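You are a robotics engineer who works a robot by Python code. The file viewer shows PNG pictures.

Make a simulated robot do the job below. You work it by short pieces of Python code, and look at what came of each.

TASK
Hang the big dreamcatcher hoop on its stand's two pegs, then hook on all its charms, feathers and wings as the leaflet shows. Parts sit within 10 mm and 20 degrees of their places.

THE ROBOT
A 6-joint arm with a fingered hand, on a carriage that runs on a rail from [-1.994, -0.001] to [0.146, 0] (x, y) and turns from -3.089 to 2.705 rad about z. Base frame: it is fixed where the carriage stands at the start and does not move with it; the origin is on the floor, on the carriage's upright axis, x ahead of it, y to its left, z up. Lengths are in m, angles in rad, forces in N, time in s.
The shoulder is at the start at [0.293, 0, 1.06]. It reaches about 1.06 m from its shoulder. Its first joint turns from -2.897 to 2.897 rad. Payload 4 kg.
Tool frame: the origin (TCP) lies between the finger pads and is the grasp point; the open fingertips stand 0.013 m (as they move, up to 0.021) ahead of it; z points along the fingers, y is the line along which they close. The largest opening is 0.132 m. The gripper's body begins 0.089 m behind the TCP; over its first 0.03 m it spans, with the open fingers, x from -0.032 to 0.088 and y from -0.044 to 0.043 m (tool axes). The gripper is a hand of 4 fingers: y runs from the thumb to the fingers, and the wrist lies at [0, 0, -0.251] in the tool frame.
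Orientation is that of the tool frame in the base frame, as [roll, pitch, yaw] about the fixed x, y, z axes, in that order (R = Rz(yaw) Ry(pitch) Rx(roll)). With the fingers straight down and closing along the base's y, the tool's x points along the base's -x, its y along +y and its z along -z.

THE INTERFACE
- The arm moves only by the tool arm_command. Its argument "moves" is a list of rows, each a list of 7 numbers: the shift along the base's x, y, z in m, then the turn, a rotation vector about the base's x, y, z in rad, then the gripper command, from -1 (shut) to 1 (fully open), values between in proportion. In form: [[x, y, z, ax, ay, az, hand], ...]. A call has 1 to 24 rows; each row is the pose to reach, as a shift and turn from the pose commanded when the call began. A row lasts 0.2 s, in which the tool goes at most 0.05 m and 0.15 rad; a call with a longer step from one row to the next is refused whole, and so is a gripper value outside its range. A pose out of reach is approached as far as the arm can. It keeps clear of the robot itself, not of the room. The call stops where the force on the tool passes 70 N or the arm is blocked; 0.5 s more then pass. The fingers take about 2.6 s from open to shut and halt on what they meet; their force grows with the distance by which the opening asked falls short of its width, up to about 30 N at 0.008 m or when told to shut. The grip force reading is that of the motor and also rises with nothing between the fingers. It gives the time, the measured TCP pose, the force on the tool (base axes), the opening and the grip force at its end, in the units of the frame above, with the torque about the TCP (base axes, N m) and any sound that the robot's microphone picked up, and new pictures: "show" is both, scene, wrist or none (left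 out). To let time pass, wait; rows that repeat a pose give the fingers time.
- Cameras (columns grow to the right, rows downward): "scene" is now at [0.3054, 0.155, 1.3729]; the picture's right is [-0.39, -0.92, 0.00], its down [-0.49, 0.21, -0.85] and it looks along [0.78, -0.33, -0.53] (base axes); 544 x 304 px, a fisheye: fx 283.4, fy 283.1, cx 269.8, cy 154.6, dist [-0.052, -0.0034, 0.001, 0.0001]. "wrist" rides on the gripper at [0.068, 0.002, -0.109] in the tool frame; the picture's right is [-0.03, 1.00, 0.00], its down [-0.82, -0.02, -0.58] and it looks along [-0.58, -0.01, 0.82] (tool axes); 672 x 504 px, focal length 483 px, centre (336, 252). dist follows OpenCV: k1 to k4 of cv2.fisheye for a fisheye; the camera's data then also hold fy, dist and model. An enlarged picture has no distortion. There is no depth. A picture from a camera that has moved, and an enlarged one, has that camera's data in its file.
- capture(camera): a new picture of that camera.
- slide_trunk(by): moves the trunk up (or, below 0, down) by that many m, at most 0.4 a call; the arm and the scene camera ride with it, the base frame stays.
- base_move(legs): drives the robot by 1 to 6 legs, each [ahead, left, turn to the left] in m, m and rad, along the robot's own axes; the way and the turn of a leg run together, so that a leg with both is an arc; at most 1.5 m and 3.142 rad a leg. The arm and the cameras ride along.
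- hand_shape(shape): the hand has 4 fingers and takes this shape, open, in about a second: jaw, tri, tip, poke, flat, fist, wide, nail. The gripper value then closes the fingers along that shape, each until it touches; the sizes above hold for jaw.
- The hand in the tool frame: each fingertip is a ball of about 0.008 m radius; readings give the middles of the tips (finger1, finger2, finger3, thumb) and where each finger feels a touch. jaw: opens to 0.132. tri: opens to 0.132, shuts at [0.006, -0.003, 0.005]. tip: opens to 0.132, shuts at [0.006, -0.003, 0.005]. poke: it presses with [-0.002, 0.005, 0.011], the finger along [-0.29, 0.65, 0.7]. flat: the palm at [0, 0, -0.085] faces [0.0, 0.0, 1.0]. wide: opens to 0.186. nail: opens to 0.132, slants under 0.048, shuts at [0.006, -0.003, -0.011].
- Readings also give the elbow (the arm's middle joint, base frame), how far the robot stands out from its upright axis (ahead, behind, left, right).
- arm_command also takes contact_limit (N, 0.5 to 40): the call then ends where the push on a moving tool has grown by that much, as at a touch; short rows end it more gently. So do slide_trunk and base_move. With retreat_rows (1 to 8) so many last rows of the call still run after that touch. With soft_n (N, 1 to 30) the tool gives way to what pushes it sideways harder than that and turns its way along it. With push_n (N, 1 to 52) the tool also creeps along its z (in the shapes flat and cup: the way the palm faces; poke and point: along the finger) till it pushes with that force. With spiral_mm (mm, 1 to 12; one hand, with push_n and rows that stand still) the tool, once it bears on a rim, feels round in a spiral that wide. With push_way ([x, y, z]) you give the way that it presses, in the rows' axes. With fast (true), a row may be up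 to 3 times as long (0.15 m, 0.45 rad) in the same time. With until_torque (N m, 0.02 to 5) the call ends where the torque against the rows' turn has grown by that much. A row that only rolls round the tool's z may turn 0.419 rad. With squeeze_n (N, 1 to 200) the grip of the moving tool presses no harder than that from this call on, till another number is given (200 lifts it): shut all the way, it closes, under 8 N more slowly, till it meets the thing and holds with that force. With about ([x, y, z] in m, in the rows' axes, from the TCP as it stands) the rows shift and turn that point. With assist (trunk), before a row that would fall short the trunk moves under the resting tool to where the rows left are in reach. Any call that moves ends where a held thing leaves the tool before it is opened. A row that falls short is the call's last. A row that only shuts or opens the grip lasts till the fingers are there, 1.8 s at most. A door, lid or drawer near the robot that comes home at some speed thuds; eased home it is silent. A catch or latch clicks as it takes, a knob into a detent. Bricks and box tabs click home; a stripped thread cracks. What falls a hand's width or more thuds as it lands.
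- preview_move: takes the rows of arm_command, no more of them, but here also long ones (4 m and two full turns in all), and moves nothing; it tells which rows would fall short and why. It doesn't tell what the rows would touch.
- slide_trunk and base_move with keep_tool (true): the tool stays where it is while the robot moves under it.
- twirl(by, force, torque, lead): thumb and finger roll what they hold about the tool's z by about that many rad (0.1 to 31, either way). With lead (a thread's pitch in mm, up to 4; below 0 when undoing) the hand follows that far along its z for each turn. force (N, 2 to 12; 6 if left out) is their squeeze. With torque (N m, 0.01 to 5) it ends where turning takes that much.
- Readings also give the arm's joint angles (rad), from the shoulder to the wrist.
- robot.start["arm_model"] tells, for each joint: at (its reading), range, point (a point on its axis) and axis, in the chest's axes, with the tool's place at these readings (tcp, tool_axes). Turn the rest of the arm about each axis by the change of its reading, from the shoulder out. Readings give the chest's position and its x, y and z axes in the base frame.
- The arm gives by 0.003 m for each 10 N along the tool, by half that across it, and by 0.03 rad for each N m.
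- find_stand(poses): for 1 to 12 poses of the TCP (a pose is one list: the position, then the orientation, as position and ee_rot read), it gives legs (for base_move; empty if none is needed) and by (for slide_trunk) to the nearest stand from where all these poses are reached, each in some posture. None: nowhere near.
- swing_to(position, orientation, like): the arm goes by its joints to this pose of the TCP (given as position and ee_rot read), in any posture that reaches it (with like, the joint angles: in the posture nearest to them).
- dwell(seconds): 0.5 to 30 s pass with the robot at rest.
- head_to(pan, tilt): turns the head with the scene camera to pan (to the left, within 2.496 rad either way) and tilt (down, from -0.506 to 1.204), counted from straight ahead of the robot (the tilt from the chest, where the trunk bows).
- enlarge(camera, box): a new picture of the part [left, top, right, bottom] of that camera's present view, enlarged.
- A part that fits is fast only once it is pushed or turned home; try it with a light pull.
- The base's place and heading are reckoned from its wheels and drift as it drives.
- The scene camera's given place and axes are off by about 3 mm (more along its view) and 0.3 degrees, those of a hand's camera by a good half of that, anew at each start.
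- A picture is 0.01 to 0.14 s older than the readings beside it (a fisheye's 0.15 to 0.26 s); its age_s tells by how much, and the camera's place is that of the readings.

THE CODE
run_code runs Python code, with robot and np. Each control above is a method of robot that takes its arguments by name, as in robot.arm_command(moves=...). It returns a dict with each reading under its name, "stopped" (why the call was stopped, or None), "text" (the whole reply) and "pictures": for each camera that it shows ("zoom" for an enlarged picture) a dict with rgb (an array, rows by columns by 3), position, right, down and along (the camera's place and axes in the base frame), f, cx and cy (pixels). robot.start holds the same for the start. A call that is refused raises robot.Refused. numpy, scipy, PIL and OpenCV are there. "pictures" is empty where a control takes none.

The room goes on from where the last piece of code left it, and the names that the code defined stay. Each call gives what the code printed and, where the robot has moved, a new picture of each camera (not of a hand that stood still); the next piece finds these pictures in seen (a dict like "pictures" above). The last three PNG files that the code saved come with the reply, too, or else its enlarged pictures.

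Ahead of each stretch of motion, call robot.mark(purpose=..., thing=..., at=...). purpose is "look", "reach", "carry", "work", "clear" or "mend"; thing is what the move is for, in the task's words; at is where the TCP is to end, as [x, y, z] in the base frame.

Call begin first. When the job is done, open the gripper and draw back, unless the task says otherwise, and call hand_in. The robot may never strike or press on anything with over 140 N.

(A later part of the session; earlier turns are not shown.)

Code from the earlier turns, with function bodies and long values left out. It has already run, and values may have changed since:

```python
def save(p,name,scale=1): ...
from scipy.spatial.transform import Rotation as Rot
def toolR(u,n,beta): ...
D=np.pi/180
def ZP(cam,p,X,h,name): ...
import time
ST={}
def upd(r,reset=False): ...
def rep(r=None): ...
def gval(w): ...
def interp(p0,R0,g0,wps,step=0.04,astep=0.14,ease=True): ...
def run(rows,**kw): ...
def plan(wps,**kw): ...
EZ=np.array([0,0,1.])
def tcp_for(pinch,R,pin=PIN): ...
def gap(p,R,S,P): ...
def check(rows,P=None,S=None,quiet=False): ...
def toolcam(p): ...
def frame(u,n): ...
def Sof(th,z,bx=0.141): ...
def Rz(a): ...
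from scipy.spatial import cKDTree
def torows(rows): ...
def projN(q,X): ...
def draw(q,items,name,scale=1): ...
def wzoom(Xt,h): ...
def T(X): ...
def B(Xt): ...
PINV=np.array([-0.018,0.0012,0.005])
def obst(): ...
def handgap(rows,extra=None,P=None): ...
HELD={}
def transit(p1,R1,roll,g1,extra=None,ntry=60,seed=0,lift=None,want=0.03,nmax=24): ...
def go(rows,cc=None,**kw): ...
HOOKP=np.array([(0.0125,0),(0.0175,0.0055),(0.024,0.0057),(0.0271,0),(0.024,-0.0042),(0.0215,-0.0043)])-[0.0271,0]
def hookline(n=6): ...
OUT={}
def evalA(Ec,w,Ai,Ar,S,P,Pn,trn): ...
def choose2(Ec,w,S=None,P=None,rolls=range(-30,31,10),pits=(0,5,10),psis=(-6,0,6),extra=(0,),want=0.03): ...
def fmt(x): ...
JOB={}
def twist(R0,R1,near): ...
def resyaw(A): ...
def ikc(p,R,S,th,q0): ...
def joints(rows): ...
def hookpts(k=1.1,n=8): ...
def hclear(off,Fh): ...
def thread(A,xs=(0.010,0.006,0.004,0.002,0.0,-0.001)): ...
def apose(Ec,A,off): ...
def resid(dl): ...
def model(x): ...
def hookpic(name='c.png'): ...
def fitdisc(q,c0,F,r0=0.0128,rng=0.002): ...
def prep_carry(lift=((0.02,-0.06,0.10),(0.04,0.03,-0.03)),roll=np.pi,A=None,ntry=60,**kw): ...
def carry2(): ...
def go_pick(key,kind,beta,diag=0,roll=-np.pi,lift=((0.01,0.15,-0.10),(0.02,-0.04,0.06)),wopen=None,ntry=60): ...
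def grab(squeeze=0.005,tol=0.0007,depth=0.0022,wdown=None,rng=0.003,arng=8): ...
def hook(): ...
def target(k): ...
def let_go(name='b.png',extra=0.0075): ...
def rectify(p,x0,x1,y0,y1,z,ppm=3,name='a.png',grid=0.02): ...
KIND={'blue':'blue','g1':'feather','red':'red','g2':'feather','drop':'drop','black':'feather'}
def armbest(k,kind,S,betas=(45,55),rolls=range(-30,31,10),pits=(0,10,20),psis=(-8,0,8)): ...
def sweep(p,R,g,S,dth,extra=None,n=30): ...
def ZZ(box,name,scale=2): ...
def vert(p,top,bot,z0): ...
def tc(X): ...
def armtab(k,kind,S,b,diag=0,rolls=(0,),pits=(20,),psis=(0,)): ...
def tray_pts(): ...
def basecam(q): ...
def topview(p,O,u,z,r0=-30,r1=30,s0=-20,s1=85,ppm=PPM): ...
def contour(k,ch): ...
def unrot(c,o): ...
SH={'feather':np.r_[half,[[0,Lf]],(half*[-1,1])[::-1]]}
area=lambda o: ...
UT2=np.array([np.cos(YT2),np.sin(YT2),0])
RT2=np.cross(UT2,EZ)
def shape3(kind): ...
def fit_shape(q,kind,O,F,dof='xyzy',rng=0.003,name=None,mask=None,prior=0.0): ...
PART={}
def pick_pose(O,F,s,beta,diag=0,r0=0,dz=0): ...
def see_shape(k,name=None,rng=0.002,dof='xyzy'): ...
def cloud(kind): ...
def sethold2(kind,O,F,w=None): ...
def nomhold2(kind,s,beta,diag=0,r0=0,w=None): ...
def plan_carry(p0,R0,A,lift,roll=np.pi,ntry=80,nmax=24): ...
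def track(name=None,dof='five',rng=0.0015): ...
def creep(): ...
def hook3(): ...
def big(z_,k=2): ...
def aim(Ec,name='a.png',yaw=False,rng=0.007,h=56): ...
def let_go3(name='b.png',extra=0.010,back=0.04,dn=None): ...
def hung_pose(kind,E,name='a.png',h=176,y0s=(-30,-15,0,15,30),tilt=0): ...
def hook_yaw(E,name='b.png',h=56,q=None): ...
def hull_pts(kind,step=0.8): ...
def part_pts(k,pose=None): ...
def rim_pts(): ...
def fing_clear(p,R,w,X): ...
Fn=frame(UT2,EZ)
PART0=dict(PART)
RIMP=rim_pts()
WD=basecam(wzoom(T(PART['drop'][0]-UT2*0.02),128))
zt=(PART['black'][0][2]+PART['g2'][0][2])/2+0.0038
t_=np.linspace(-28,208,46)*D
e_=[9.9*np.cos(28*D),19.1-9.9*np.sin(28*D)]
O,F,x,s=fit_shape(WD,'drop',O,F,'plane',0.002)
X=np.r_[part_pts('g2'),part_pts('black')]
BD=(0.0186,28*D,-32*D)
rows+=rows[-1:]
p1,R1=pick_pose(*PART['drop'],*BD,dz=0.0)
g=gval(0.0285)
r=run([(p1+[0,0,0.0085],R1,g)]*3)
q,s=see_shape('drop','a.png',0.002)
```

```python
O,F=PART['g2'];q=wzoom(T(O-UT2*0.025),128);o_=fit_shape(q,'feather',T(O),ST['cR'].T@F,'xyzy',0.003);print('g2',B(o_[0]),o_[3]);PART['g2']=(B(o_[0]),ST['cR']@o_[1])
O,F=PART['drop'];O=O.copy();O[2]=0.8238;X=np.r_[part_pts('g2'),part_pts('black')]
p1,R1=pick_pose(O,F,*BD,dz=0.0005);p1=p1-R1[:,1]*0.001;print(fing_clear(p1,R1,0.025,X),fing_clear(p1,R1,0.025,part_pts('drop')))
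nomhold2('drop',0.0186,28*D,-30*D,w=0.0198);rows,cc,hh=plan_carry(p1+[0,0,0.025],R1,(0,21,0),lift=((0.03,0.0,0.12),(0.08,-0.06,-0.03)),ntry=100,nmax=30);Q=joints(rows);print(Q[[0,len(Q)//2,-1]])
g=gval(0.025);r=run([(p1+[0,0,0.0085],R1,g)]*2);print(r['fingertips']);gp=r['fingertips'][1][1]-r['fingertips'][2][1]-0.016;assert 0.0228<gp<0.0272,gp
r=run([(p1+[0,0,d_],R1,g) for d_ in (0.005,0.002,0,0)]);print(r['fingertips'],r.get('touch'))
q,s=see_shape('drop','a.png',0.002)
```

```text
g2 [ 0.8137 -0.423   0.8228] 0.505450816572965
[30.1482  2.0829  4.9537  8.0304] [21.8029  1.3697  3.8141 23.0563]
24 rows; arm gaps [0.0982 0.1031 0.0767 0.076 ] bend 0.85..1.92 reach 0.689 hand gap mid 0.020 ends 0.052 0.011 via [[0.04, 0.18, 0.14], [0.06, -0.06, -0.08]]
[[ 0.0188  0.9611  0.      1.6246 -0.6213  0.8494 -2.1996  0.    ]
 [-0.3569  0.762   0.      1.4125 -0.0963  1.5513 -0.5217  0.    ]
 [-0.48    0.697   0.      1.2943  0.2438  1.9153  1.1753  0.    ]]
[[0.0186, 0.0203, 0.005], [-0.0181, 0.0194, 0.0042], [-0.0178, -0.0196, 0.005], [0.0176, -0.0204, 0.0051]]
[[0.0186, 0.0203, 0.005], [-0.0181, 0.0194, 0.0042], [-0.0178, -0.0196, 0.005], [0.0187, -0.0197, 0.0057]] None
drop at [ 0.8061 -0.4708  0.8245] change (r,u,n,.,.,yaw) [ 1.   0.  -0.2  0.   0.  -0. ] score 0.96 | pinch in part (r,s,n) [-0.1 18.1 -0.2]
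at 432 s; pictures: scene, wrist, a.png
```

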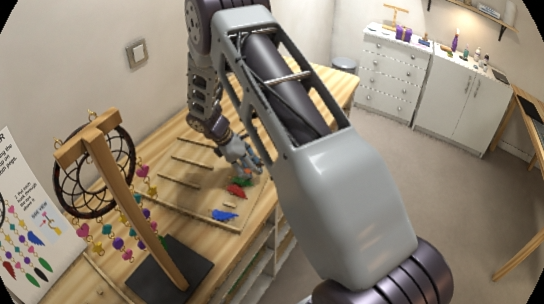

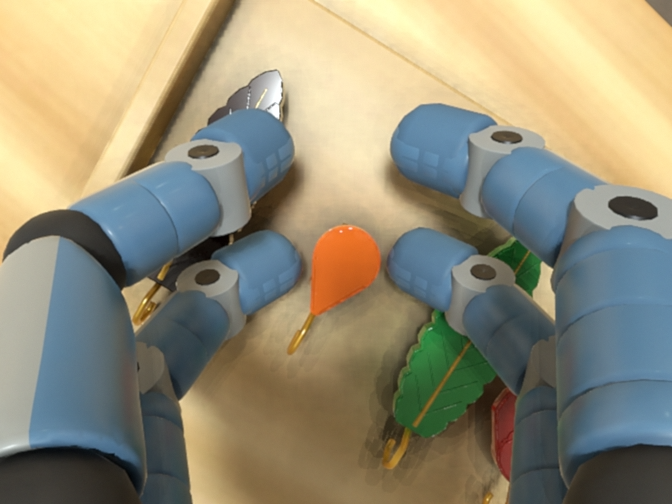

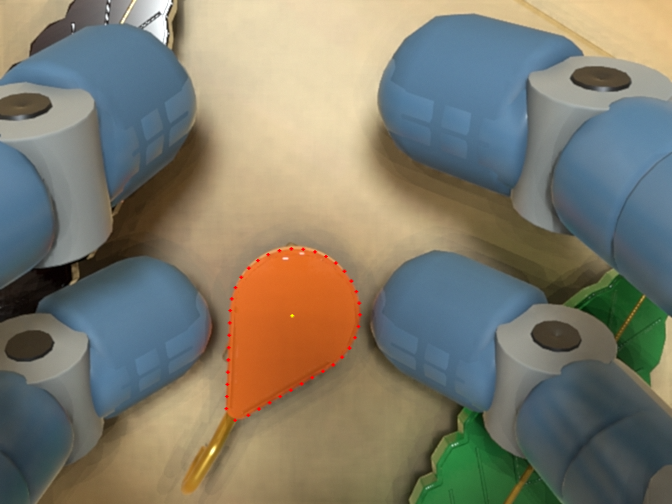

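```python
def close_lift(k,w,squeeze=0.0055,dest=None,lift=0.025,dof='five'):
    pg,R1=ST['cp'].copy(),ST['cR'].copy()
    r=run([(pg,R1,gval(w-squeeze))]*3,squeeze_n=5);t=r.get('touch');print(t,[f[1] for f in r['fingertips']],r['gripper_force'])
    q,s=see_shape(k,None,0.003,'plane');O0,F0=T(PART[k][0]),ST['cR'].T@PART[k][1]
    if not (t and t[1] and t[2]): save(q,'a.png');return False
    robot.mark(purpose='carry',thing=HELD['name'],at=list(map(float,JOB['Ec']+[0.03,0,-0.04] if dest is None else dest)))
    r=run([(pg+[0,0,d_*lift],R1,ST['g']) for d_ in (0.12,0.36,0.68,1,1)]);t=r.get('touch');print(t)
    sethold2(KIND[k],O0,F0,w);x,s=track('a.png',dof)
    qh=wzoom(HELD['apex']-HELD['F'][:,1]*0.006,56);draw(qh,[(projN(qh,hookline(3))[0],(0,0,255))],'c.png',0.7);return bool(t and t[1] and t[2]) and s>0.55
APX=0.0146;print(close_lift('drop',0.0198,dof='plane'))
```

```text
[None, [-0.018, 0.0098, 0.0067], [-0.0187, -0.0096, 0.0059], None] [0.0154, 0.0172, -0.0159, -0.0147] 0.1
drop at [ 0.8059 -0.4713  0.8245] change (r,u,n,.,.,yaw) [ 0.7 -0.3  0.   0.   0.   0.4] score 0.89 | pinch in part (r,s,n) [-0.7 17.8 -0.2]
[None, [-0.0177, 0.0095, 0.0061], [-0.0179, -0.0098, 0.0048], None]
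held: change [0.1 0.4 0.  0.  0.  0.7] score 0.81 | pinch (r,s,n) [-0.8 18.2 -0.2] beta 28.0
True
at 435 s; pictures: scene, wrist, a.png, c.png
```

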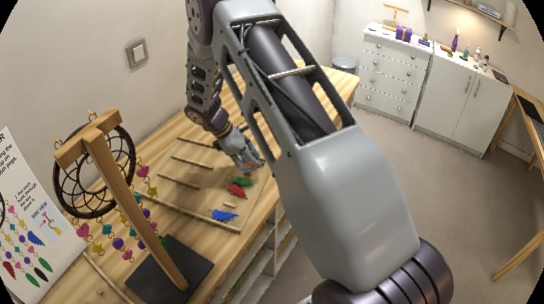

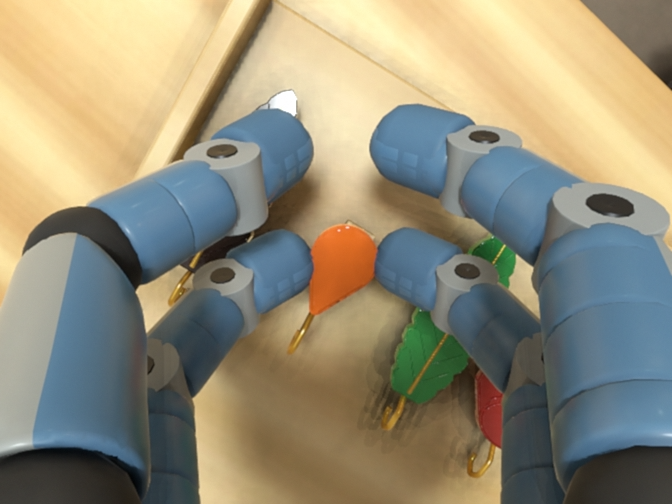

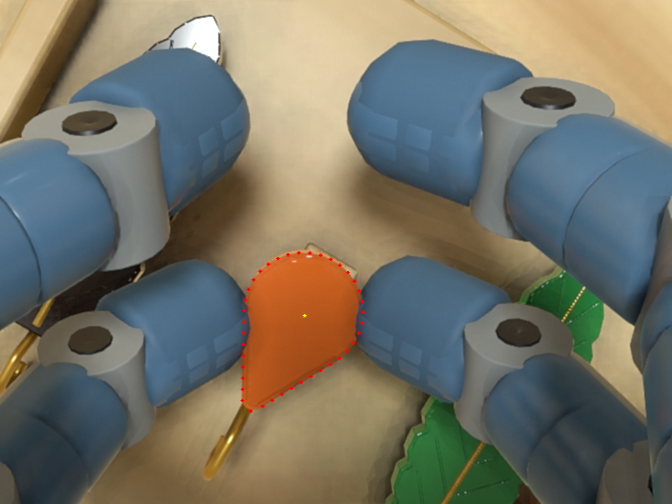

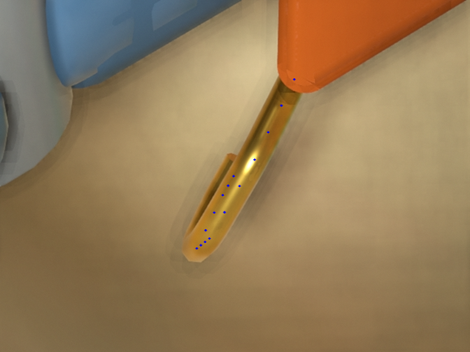

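```python
HOOKP=HOOKP.copy();HOOKP[5]=[-0.0069,-0.0043];BIAS=0.0018
def creep():
    a0=HELD['apex'].copy();track(dof='plane' if HELD['kind']=='drop' else 'five');HELD['dn']=(HELD['apex']-a0)@HELD['F'][:,2];return (HELD['apex']-a0)@HELD['F'][:,1]*1e3
print(thread(JOB['Ai'],xs=(0.008,0.004,0.002,0.0005,-0.001,-0.002,-0.0038))*1e3)
JOB['Ec']=np.array([0.792,-0.0635,1.218]);carry2()
```

```text
[[ 8.      0.      4.4403  4.6743]
 [ 4.      0.      5.1473  2.0687]
 [ 2.      0.0001  4.4793  0.8431]
 [ 0.5     0.      3.88    0.6673]
 [-1.      0.0001  3.2407  1.3518]
 [-2.      0.      2.6209  2.064 ]
 [-3.8     0.0002 -0.199   2.849 ]]
t 440.3 stop None p [0.8346, -0.0566, 1.1837] F [-0.8, 0.7, 0.3] w 0.0148 gf 0.0 
  q [-0.48, 0.693, 0.0, 1.307, 0.25, 1.909, 1.162] chest [0.3452, -0.1095, 1.177] elbow [0.6494, -0.1127, 1.477] base [0.1408, 0.0015, -0.491]
[None, [-0.0174, 0.01, 0.0051], [-0.0191, -0.0103, 0.0049], None]
held: change [-0.2  0.1  0.   0.   0.   0.9] score 0.72 | pinch (r,s,n) [-0.5 18.4 -0.2] beta 28.0
hook shift -0.1 0.2 0.0 eye [ 0.7927 -0.0659  1.2197] vs exp [ 0.0007 -0.0024  0.0017] scores 0.89 1.21 | apex-eye (r,u,n) [ 0.0014 -0.0046  0.0156]
at 440 s; pictures: scene, wrist, b.png
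```

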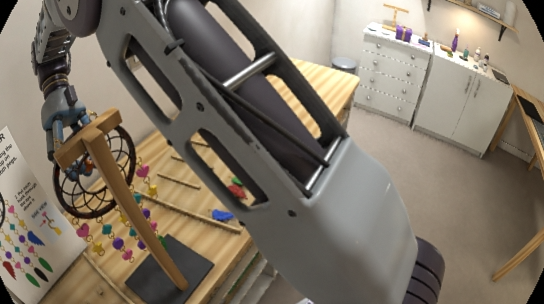

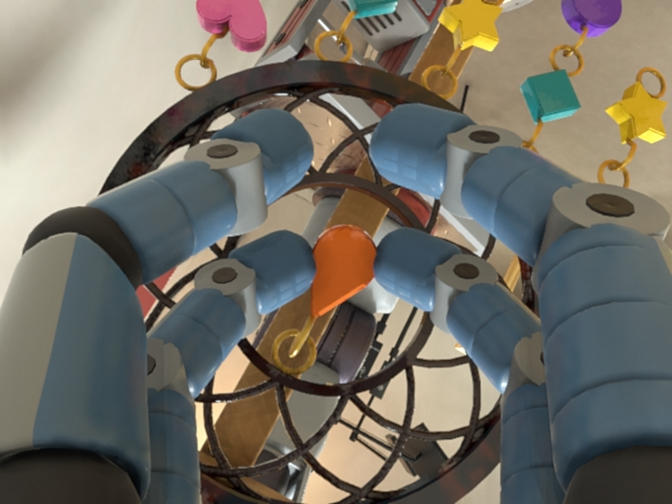

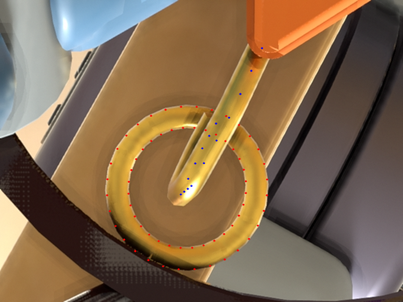

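```python
def hook3():
    assert JOB['s'][0]>0.65 and JOB['s'][1]>0.8 and abs(JOB['E'][0]-0.792)<0.009,'unsure aim'
    A=JOB['Ai'];g=ST['g'];E_=JOB['E'];deep=-0.0025-0.004*np.sin(A[1]);W=thread(A,xs=(0.008,0.003,0.0005,-0.0015))[:,:3]
    rr=plan([(*apose(E_,A,W[0]+[0.003,0,0]),g,0.004),(*apose(E_,A,W[0]),g,0.004)]);run(rr+rr[-1:])
    q,E_=aim(E_,'b.png',rng=0.003);JOB['E1']=JOB['E']=E_;assert JOB['s'][0]>0.65 and JOB['s'][1]>0.8,'unsure aim'
    rr=plan([(*apose(E_,A,w_),g,0.003) for w_ in list(W[1:])+[np.r_[deep,W[-1,1:]*0.75]]]);rr.append(rr[-1]);rr+=interp(*rr[-1],[(*apose(E_,A,[deep+0.0006,0,-0.002]),g,0.003)]);rr.append(rr[-1])
    r=run(rr);q,JOB['E']=aim(E_,'c.png',rng=0.003);return abs(JOB['E'][0]-E_[0])<0.003
print(hook3());print(ST['r'].get('touch'))
```

```text
held: change [-0.1 -0.1  0.   0.   0.  -0.3] score 0.71 | pinch (r,s,n) [-0.5 18.3 -0.2] beta 28.0
hook shift 0.2 -0.1 -0.0 eye [ 0.7933 -0.0656  1.2187] vs exp [ 0.0006  0.0002 -0.001 ] scores 0.90 1.16 | apex-eye (r,u,n) [0.0001 0.0023 0.0088]
held: change [0.1 0.  0.  0.  0.  0.2] score 0.68 | pinch (r,s,n) [-0.5 18.3 -0.2] beta 28.0
hook shift -0.1 0.0 0.0 eye [ 0.7911 -0.0658  1.2196] vs exp [-0.0022 -0.0002  0.0009] scores 0.80 1.10 | apex-eye (r,u,n) [-0.0002 -0.0022 -0.0021]
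True
[None, [-0.0179, 0.0102, 0.0045], [-0.0188, -0.01, 0.0053], None]
at 444 s; pictures: scene, wrist, b.png, c.png
```

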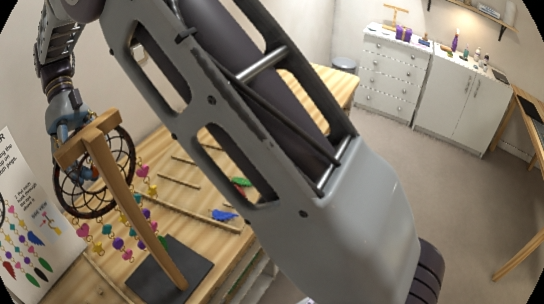

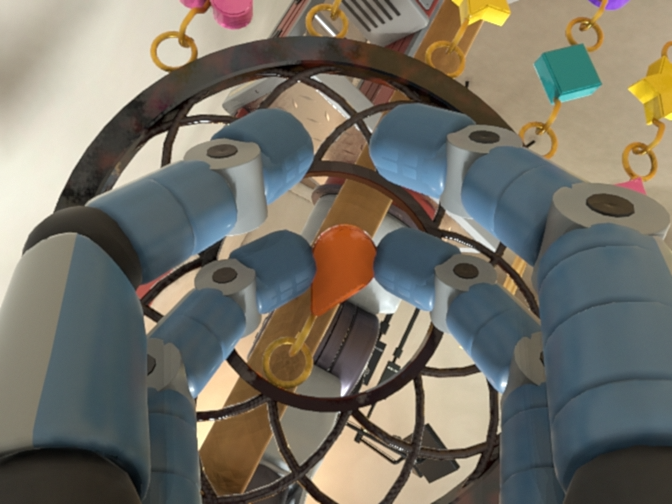

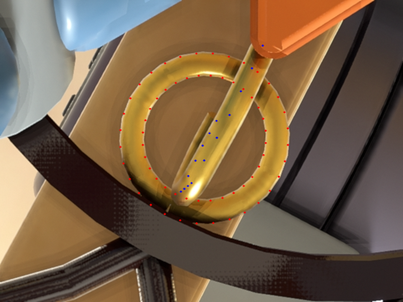

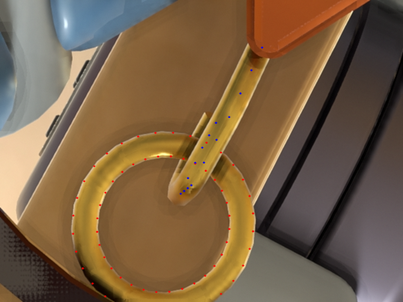

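```python
save(wzoom(HELD['apex']-HELD['F'][:,1]*0.004,28),'b.png')
s=robot.capture(camera='scene')['pictures']['scene'];z_=ZP('scene',s,JOB['E'],24,'a.png')
```

```text
at 444 s; pictures: b.png, a.png
```

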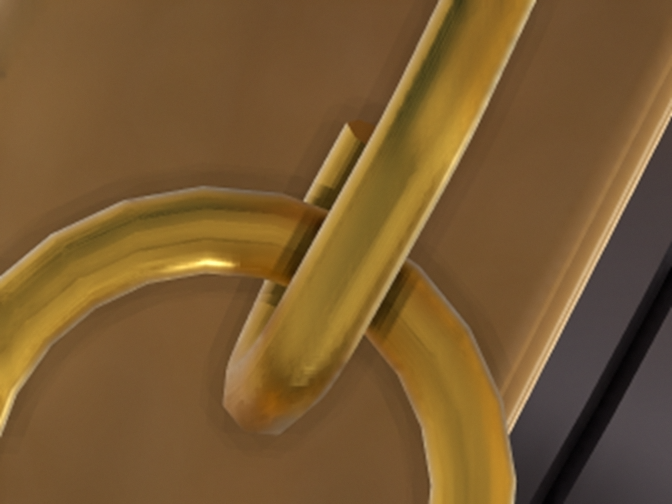

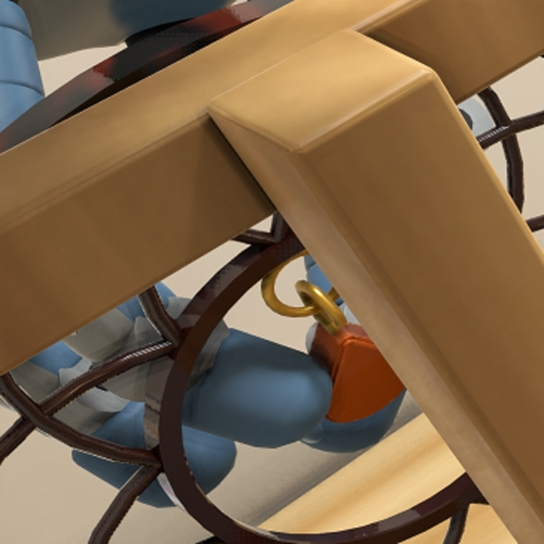

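```python
p_,R_=apose(JOB['E'],JOB['Ar'],[-0.002,0,-0.004]);print(handgap([(p_,R_,gval(0.028))]),gap(p_+[0.035,0,0],R_,ST['S'],obst()))
print(let_go3(extra=0.008,back=0.035));hook_yaw(JOB['E'],'a.png')
```

```text
[0.0008] [0.105  0.1197 0.0968 0.0912 1.9355 0.6999]
held: change [0.1 0.  0.  0.  0.  0.4] score 0.67 | pinch (r,s,n) [-0.6 18.3 -0.2] beta 28.0
hook shift 0.2 0.0 -0.0 eye [ 0.7907 -0.0654  1.2201] vs exp [-0.0004  0.0004  0.0005] scores 0.73 1.13 | apex-eye (r,u,n) [-0.0003 -0.0037 -0.003 ]
apex-eye xyz [-0.0015 -0.0003 -0.0045]
t 447.4 stop None p [0.8523, -0.0588, 1.1792] F [0.1, 0.1, 0.6] w 0.0281 gf 0.0 
  q [-0.478, 0.737, 0.0, 1.236, 0.244, 1.934, 1.182] chest [0.3452, -0.1094, 1.177] elbow [0.6645, -0.1145, 1.4679] base [0.1408, 0.0015, -0.491]
head pan, tilt: [-0.55, 0.75]
True
hook yaw 3 roll -0.4 shift 0.7 -1.9 score 0.92 (view 3)
at 447 s; pictures: scene, wrist, c.png, b.png, a.png
```

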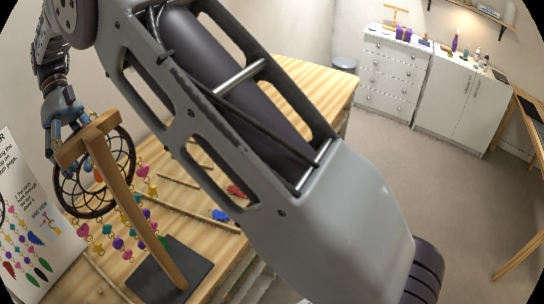

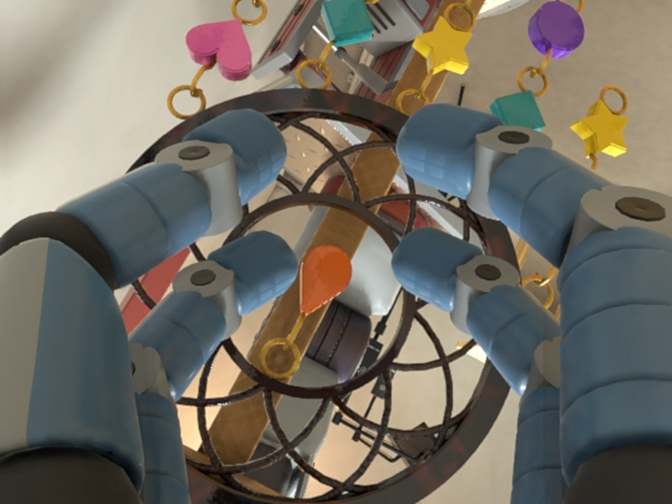

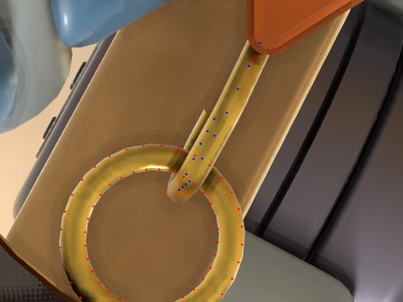

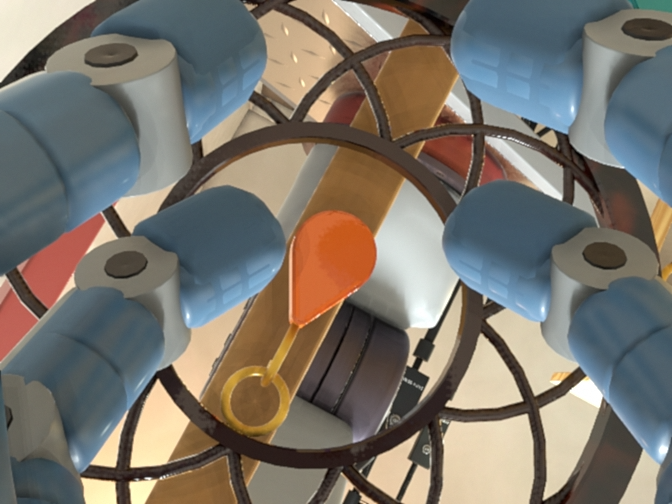

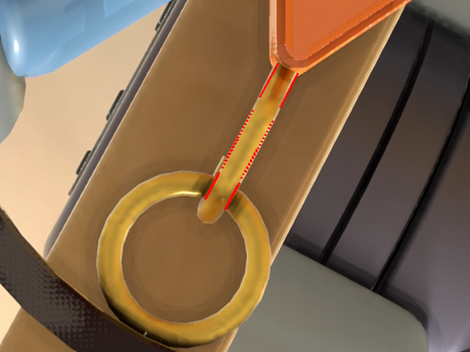

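```python
APX=0.0151;BIAS=0.0028
for k in ('g2','black','red','blue'): PART[k][0][2]=0.8228
BLK={k:PART0[k][0]-UT2*0.032 for k in ('blue','red','g2','black')};BLK['red']=PART0['g2'][0]-RT2*0.0448-UT2*0.032;BLK['g1']=PART0['g2'][0]-RT2*0.0896-UT2*0.032;BLK['drop']=PART0['g2'][0]+RT2*0.0448-UT2*0.032
def blk_pts():
    P=[]
    for k,c in BLK.items():
        L_=0.021 if k!='drop' else 0.0105;c=np.array([c[0],c[1],0.8196])
        P+=[c+RT2*a+UT2*b for a in (-0.006,0.006) for b in np.arange(-L_,L_+1e-4,0.0015)]+[c+RT2*a+UT2*b for b in (-L_,L_) for a in np.arange(-0.006,0.0061,0.0015)]
    return np.array(P)
BLKP=blk_pts();COMS={'red':(0.0002,0.0317),'blue':(-0.0002,0.0317),'feather':(0,0.0327)}
def twisted(k,phi,dr=0,du=0):
    F=Rz(phi*D)@Fn;c=BLK[k]+RT2*dr+UT2*du;c[2]=0.8228;r_,s_=COMS[KIND[k]];return c-F[:,0]*r_+F[:,1]*s_,F
P=obst()
for k,sg,oth in (('red',1,['g2']),('blue',-1,[])):
  X=np.concatenate([part_pts(o) for o in oth]+[RIMP,BLKP]);Xo=np.concatenate([part_pts(o) for o in oth]+[RIMP])
  for phi in (25,32,39,46):
    pose=twisted(k,sg*phi,-sg*0.002);o=[]
    for b in (30,38,46):
        p_,R_=pick_pose(*pose,0.0205,b*D,sg*3*D,r0=sg*0.0039);o.append('b%d f %s arm %.0f'%(b,fing_clear(p_,R_,0.038,X)[1:3].round(1),min(gap(p_+[0,0,z],R_,ST['S'],P)[:4].min() for z in (0,0.03))*1e3))
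    print(k,phi,'part gap %.1f'%(cKDTree(Xo).query(part_pts(k,pose))[0].min()*1e3),o)
for k,e,sg in (('red','b1',1),('blue','b5',-1)):
    target(e)
    for b in (30,38,46):
        nomhold2(k,0.0205,b*D,sg*3*D,r0=sg*0.0039,w=0.033);res=choose2(JOB['Ec'],0.033,rolls=range(-30,31,5),pits=(5,10,15,20,25),psis=(-5,0,5));print(k,b,fmt(res[0]))
```

```text
red 25 part gap 17.9 ['b30 f [1.2 3.5] arm 77', 'b38 f [0.8 4. ] arm 57', 'b46 f [0.3 4.3] arm 43']
red 32 part gap 17.1 ['b30 f [1.2 5.7] arm 74', 'b38 f [0.8 5.7] arm 51', 'b46 f [0.2 5.7] arm 34']
red 39 part gap 16.3 ['b30 f [1.5 3.7] arm 73', 'b38 f [1.  3.7] arm 47', 'b46 f [0.4 3.7] arm 26']
red 46 part gap 14.6 ['b30 f [2.1 2.5] arm 72', 'b38 f [1.5 2.5] arm 46', 'b46 f [0.8 2.5] arm 21']
blue 25 part gap 7.7 ['b30 f [-7.6  0.8] arm 78', 'b38 f [-7.7  0.4] arm 70', 'b46 f [-7.8 -0. ] arm 66']
blue 32 part gap 6.8 ['b30 f [-5.2  0.7] arm 87', 'b38 f [-5.1  0.4] arm 81', 'b46 f [-5.1 -0.1] arm 79']
blue 39 part gap 5.3 ['b30 f [-2.1  1. ] arm 96', 'b38 f [-1.9  0.6] arm 92', 'b46 f [-1.9  0. ] arm 91']
blue 46 part gap 2.4 ['b30 f [1.5 1.6] arm 105', 'b38 f [1.8 1.1] arm 103', 'b46 f [1.9 0.5] arm 104']
red 30 score 30.2 yaw -5 pitch 25 roll 0 extra yaw 0 | arm 0.028 fingers 0.0033 body 0.0070 bend 1.45
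red 38 score 26.7 yaw -5 pitch 25 roll 0 extra yaw 0 | arm 0.024 fingers 0.0033 body 0.0070 bend 1.29
red 46 score 18.6 yaw -5 pitch 25 roll 0 extra yaw 0 | arm 0.016 fingers 0.0033 body 0.0070 bend 1.12
blue 30 score 15.7 yaw 5 pitch 25 roll 0 extra yaw 0 | arm 0.014 fingers 0.0028 body 0.0070 bend 1.47
blue 38 score 14.7 yaw -5 pitch 15 roll 25 extra yaw 0 | arm 0.013 fingers 0.0069 body 0.0073 bend 1.47
blue 46 score 19.2 yaw 0 pitch 5 roll 25 extra yaw 0 | arm 0.011 fingers 0.0033 body 0.0071 bend 1.52
at 447 s; pictures: none, as the robot has not moved
```

```python
def hangtab(e,S,rolls,pits,rys=(0,),w=None):
    target(e);Ec=JOB['Ec'];P=obst();Pn=P[np.linalg.norm(P-Ec,axis=1)<0.2];trn=cKDTree(Pn);Pa=P[(P[:,0]<1.2)&(P[:,1]<0.385)];print(e,'arm/fingers/body mm; rows roll, cols pitch',pits,'res yaw',rys)
    for ro in rolls:
        o=[]
        for pt_ in pits:
            c=[]
            for ry in rys:
                A=np.array([ry-(resyaw((0,pt_,ro)) if pt_ or ro else 0),pt_,ro])*D;v=evalA(Ec,w or HELD['w'],A,A,S,Pa,Pn,trn);c.append('%3.0f/%4.1f/%2.0f'%tuple(np.array(v[:3])*1e3) if v else '     -     ')
            o.append(' '.join(c))
        print('  %3d'%ro,' | '.join(o))
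nomhold2('red',0.0205,31*D,3*D,r0=0.0039,w=0.033);hangtab('b1',ST['S'],(-20,-10,0,10,20),(15,20,25,30),(0,-7))
S15=Sof(0.15,1.177)
for b in (30,40):
    nomhold2('blue',0.0205,b*D,-3*D,r0=-0.0039,w=0.033);hangtab('b5',S15,(-10,0,10,20),(5,10,15,20,25),(0,5))
    for th in (0.15,0.25): print('pick',th,[min(gap(p_+[0,0,z],R_,Sof(th,1.177),P)[:4].min() for z in (0,0.03)).round(3) for p_,R_ in [pick_pose(*twisted('blue',-46,0.003),0.0205,b*D,-3*D,r0=-0.0039)]])
```

```text
b1 arm/fingers/body mm; rows roll, cols pitch (15, 20, 25, 30) res yaw (0, -7)
  -20   2/ 5.8/ 7   6/ 7.5/ 7 |   7/ 8.2/ 7  12/10.3/ 7 |   9/ 9.7/ 7  13/12.8/ 7 |   9/10.9/ 7  13/14.3/ 7
  -10   7/ 1.8/ 7  15/ 5.0/ 7 |  12/ 3.4/ 7  20/ 7.0/ 7 |  13/ 5.3/ 7  21/ 8.6/ 7 |  13/ 7.0/ 7  20/10.2/ 7
    0  14/-2.8/ 7  24/ 0.0/ 7 |  19/-1.3/ 7  29/ 2.0/ 7 |  21/ 0.7/ 7  30/ 4.3/ 7 |  21/ 3.0/ 7  30/ 6.7/ 7
   10  21/-5.5/ 3  31/-2.2/ 4 |  28/-3.2/ 3  40/ 0.6/ 6 |  30/-0.8/ 5  42/ 3.2/ 7 |  31/ 1.6/ 6  41/ 5.7/ 7
   20  28/-6.3/ 0  36/-1.3/ 1 |  38/-3.7/ 1  48/ 1.0/ 3 |  41/-1.0/ 2  47/ 3.2/ 5 |  40/ 1.7/ 4  40/ 5.4/ 7
b5 arm/fingers/body mm; rows roll, cols pitch (5, 10, 15, 20, 25) res yaw (0, 5)
  -10  14/-8.1/ 4  15/-6.7/ 4 |  32/-6.9/ 3  32/-7.6/ 5 |  41/-7.9/ 4  50/-5.2/ 4 |  43/-5.2/ 3  52/-2.4/ 4 |  44/-2.4/ 4  51/ 0.2/ 6
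    0  14/-6.4/ 7  14/-5.0/ 7 |  24/-4.8/ 7  32/-2.3/ 7 |  33/-2.7/ 7  41/-0.1/ 7 |  34/-0.8/ 7  42/ 1.1/ 7 |  34/ 0.5/ 7  41/ 2.8/ 7
   10   7/-1.4/ 7  11/ 0.9/ 7 |  16/ 0.8/ 7  25/ 3.0/ 7 |  25/ 2.1/ 7  32/ 4.0/ 7 |  26/ 3.2/ 7  33/ 5.5/ 7 |  26/ 4.6/ 7  32/ 7.1/ 7
   20  -1/ 4.5/ 7   7/ 6.3/ 7 |   8/ 6.0/ 7  15/ 8.0/ 7 |  17/ 6.9/ 7  23/ 9.1/ 7 |  20/ 8.0/ 7  25/10.5/ 7 |  19/ 9.4/ 7  24/11.6/ 7
pick 0.15 [np.float64(0.045)]
pick 0.25 [np.float64(0.039)]
b5 arm/fingers/body mm; rows roll, cols pitch (5, 10, 15, 20, 25) res yaw (0, 5)
  -10  41/-8.8/ 4  50/-6.7/ 4 |  42/-6.9/ 3  50/-7.6/ 5 |  43/-7.9/ 4  46/-5.2/ 4 |  38/-5.2/ 3  38/-2.4/ 4 |  30/-2.4/ 4  30/ 0.2/ 6
    0  30/-6.7/ 7  39/-5.2/ 7 |  31/-5.8/ 7  39/-3.2/ 7 |  30/-3.6/ 7  38/-0.9/ 7 |  29/-1.2/ 7  36/ 1.1/ 7 |  25/ 0.5/ 7  31/ 2.8/ 7
   10  21/-2.8/ 7  28/-0.4/ 7 |  21/-1.2/ 7  28/ 1.5/ 7 |  21/ 0.9/ 7  27/ 3.0/ 7 |  18/ 2.1/ 7  24/ 4.4/ 7 |  15/ 3.6/ 7  20/ 6.1/ 7
   20  14/ 2.4/ 7  19/ 4.9/ 7 |  15/ 3.9/ 7  19/ 5.8/ 7 |  14/ 4.7/ 7  18/ 7.0/ 7 |  12/ 5.9/ 7  16/ 8.4/ 7 |   9/ 7.3/ 7  12/ 9.8/ 7
pick 0.15 [np.float64(0.042)]
pick 0.25 [np.float64(0.036)]
at 447 s; pictures: none, as the robot has not moved
```

```python
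def press_pose(O,F,s,r0,dz=0):
    R=toolR(F[:,1],EZ,0);return tcp_for(O-F[:,1]*s+F[:,0]*r0+EZ*(0.003+0.008+dz),R,np.array([0,PINV[1],0.005])),R
p1,R1=press_pose(*PART['red'],0.032,-0.002,0.045);HELD['name']='red wing'
rows,cc,hh=transit(p1,R1,twist(ST['cR'],R1,-np.pi),gval(0.05),lift=((0.08,-0.14,-0.03),(0.03,-0.02,0.08)),ntry=100,nmax=28);Q=joints(rows);print(Q[[0,len(Q)//2,-1]]);assert hh.min()>0.015 and Q[:,7].max()<1e-3
robot.mark(purpose='reach',thing='red wing',at=list(map(float,p1-[0,0,0.045])))
r=go(rows+rows[-1:],cc);rep();q,s=see_shape('red','a.png',0.004)
WR=basecam(toolcam(robot.capture(camera='wrist')['pictures']['wrist']));draw(WR,[(projN(WR,BLKP[::2])[0],(0,0,255)),(projN(WR,RIMP[::4])[0],(255,0,0))],'b.png',1.5)
```

```text
21 rows; arm gaps [0.1082 0.1217 0.0875 0.0858] bend 0.43..1.89 reach 0.695 hand gap mid 0.026 ends 0.026 0.077 via [[0.04, -0.16, -0.16], [0.0, 0.01, 0.02]]
[[-0.4729  0.7266  0.      1.2537  0.2278  1.8914  1.0286  0.    ]
 [-0.1312  0.776   0.      1.6279 -0.0109  1.1193 -0.6742  0.    ]
 [ 0.0874  0.7509  0.      1.9579 -0.0002  0.4329 -2.2781  0.    ]]
t 452.0 stop None p [0.7733, -0.3899, 0.8851] F [-0.1, -0.2, -0.1] w 0.0486 gf 0.0 
  q [0.091, 0.75, 0.0, 1.962, -0.003, 0.433, -2.276] chest [0.3452, -0.1094, 1.177] elbow [0.6115, -0.2874, 1.4608] base [0.1408, 0.0015, -0.491]
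red at [ 0.8055 -0.3853  0.8235] change (r,u,n,.,.,yaw) [-1.  -0.5  0.7  0.   0.   0.1] score 0.76 | pinch in part (r,s,n) [-1.  13.2 55.3]
at 452 s; pictures: scene, wrist, a.png, b.png
```

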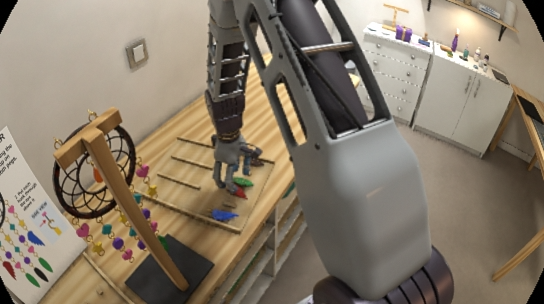

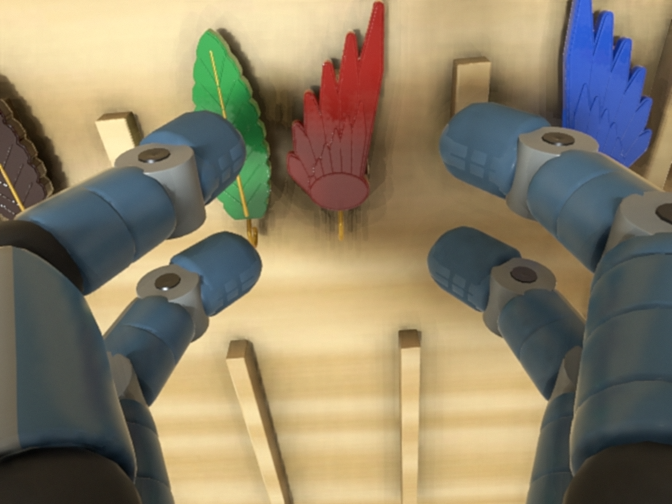

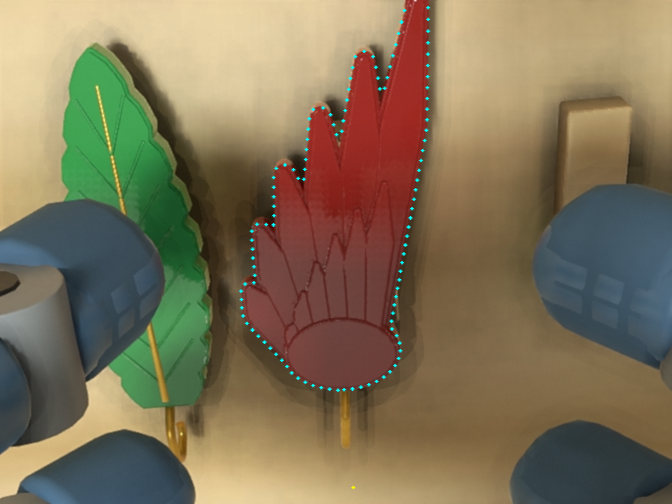

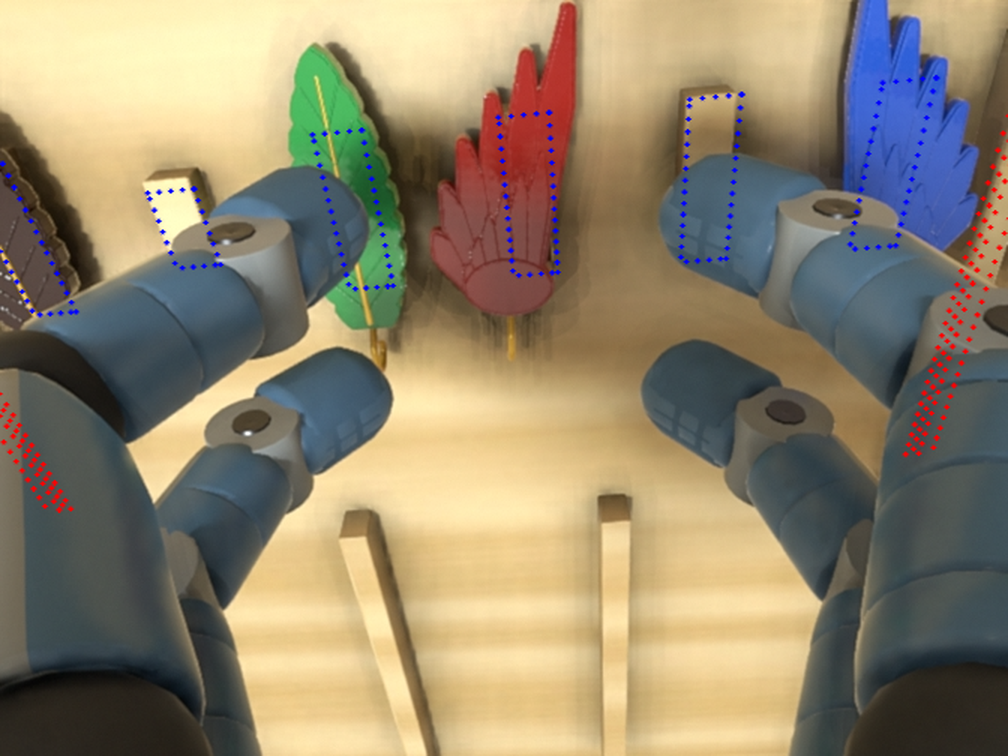

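```python
for k in BLK: BLK[k]=BLK[k]+RT2*0.0012-UT2*0.0015
BLKP=blk_pts()
def land(k,r0,push=3.5,s=0.032):
    O,F=PART[k];p1,R1=press_pose(O,F,s,r0);robot.mark(purpose='work',thing=HELD['name'],at=list(map(float,p1)))
    h=ST['cp'][2]-p1[2];w0=(ST['g']+1)/2*0.132
    rows=[(p1+[0,0,0.003+(h-0.003)*a],R1,gval(w0*b)) for a,b in ((0.82,0.75),(0.62,0.5),(0.42,0.25),(0.25,0.06),(0.1,0),(0.02,0),(0,0),(0,0))]
    r=run(rows,squeeze_n=5);print(r['fingertips'],r.get('touch'),r['contact_force'])
    r=robot.arm_command(moves=[[0,0,0,0,0,0,-1]]*3,push_n=push);upd(r,True);ST['g']=-1.;rep();print(r.get('touch'),'expected z %.4f'%p1[2]);return r
r=land('red',-0.002)
```

```text
[[0.0184, 0.007, 0.0054], [-0.0178, 0.0062, 0.0045], [-0.0187, -0.0068, 0.005], [0.0185, -0.0063, 0.0064]] None [-0.5, -0.7, 0.1]
t 455.0 stop None p [0.7728, -0.3902, 0.8388] F [-0.2, 0.2, 0.2] w 0.0003 gf 5.0 
  q [0.089, 0.845, 0.0, 1.943, -0.005, 0.36, -2.271] chest [0.3452, -0.1095, 1.177] elbow [0.6317, -0.3013, 1.4306] base [0.1408, 0.0015, -0.491]
None expected z 0.8395
at 455 s; pictures: scene, wrist
```

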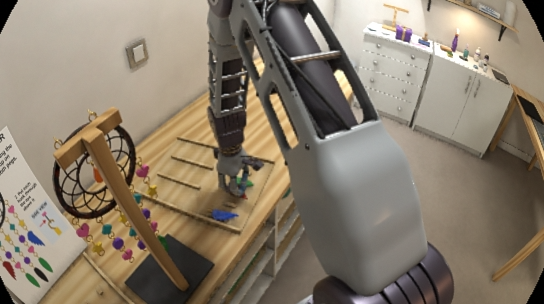

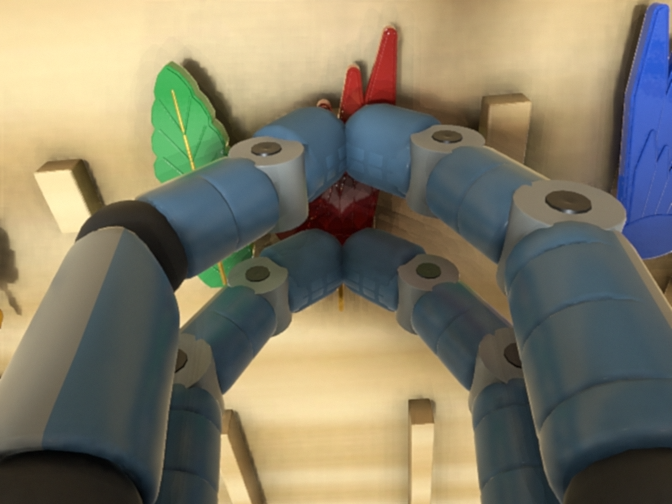

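```python
r=robot.arm_command(moves=[[0,0,0,0,0,0,-1]]*4,push_n=3.5);upd(r,True);rep();print(r.get('touch'),r['fingertips'],r['moment']);print(r['text'][:200])
q,s=see_shape('red','a.png',0.002,'plane')
```

```text
t 456.0 stop None p [0.7729, -0.3902, 0.8386] F [-0.3, 1.0, 4.8] w 0.0003 gf 4.7 
  q [0.089, 0.846, 0.0, 1.941, -0.007, 0.361, -2.267] chest [0.3451, -0.1094, 1.1771] elbow [0.6339, -0.2975, 1.4284] base [0.1408, 0.0015, -0.491]
None [[0.0181, 0.0061, 0.0055], [-0.0178, 0.0051, 0.0051], [-0.0176, -0.0056, 0.0048], [0.0183, -0.0045, 0.0048]] [0.02, 0.11, -0.01]
t: 456.0
position: [0.7729, -0.3902, 0.8386]
ee_rot: [3.141, -0.004, -3.015]
contact_force: [-0.3, 1.0, 4.8]
mean force: [-0.12, -0.11, 2.86]
moment: [0.02, 0.11, -0.01]
width: 0.0003
gripper_force: 4
red at [ 0.8037 -0.3869  0.8235] change (r,u,n,.,.,yaw) [ 1.2 -1.9  0.   0.   0.  -0.3] score 0.28 | pinch in part (r,s,n) [-1.8 13.  10. ]
at 456 s; pictures: scene, wrist, a.png
```

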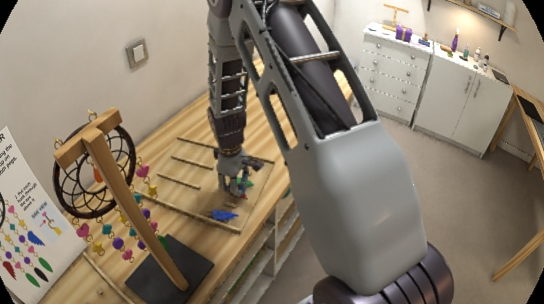

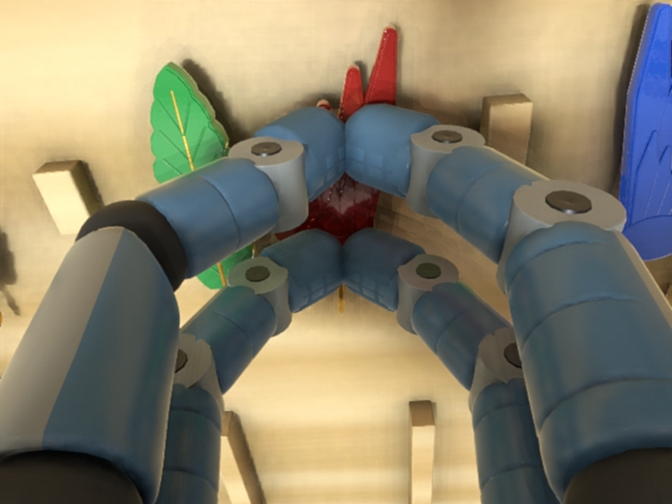

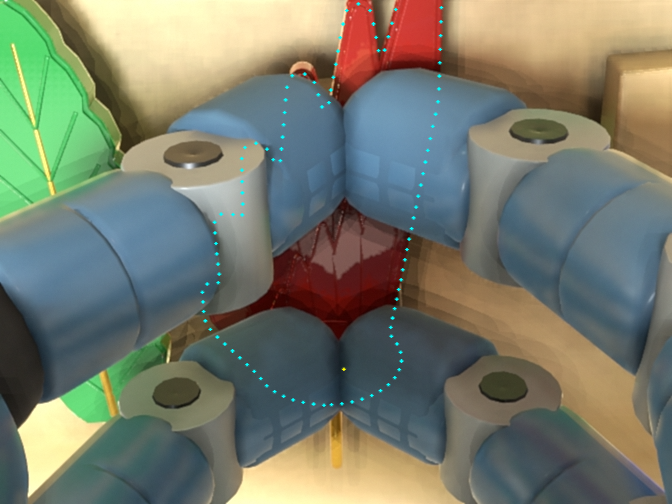

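```python
PART['red']=(np.array([0.8050,-0.3857,0.8228]),frame([np.cos(7.4*D),np.sin(7.4*D),0],EZ))
def swivel(k,target_pose,tilt=0.0,push=3.5,n=None):
    O,F=PART[k];O2,F2=target_pose;Q_=F2@F.T;p0,R0=ST['cp'].copy(),ST['cR'].copy();p1=O2+Q_@(p0-O);p1[2]=p0[2];a=Rot.from_matrix(Q_).as_rotvec()[2];n=n or int(np.ceil(abs(a)/0.06))
    Rt=R0@Rot.from_rotvec([0,tilt,0]).as_matrix();ss=np.arange(1,n+1)/n;ss=0.5*ss+0.5*(3*ss**2-2*ss**3)
    rows=[(p0,Rt,-1.)]+[(p0+(p1-p0)*s,Rz(a*s)@Rt,-1.) for s in ss];rows.append(rows[-1]);print('shift',(p1-p0)@Fn,'turn',a/D)
    r=robot.arm_command(moves=torows(rows),push_n=push);upd(r,True);rep();print(r['moment'],r.get('touch'),r['text'].split('\n')[4]);PART[k]=(O2.copy(),F2.copy());return r
print(ST['cR'][:,1])
r=swivel('red',twisted('red',31,-0.002),tilt=0.7*D)
```

```text
[-0.1263  0.992   0.0006]
shift [-0.006   0.0014  0.    ] turn 34.711353959952774
t 458.8 stop None p [0.7727, -0.3827, 0.8388] F [-0.6, 0.2, 3.3] w 0.0003 gf 5.6 
  q [0.075, 0.841, 0.0, 1.953, -0.033, 0.349, -2.845] chest [0.3451, -0.1094, 1.177] elbow [0.6372, -0.2905, 1.4298] base [0.1408, 0.0015, -0.491]
[0.0, 0.01, -0.01] None moment: [0.0, 0.01, -0.01]
at 459 s; pictures: scene, wrist
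```

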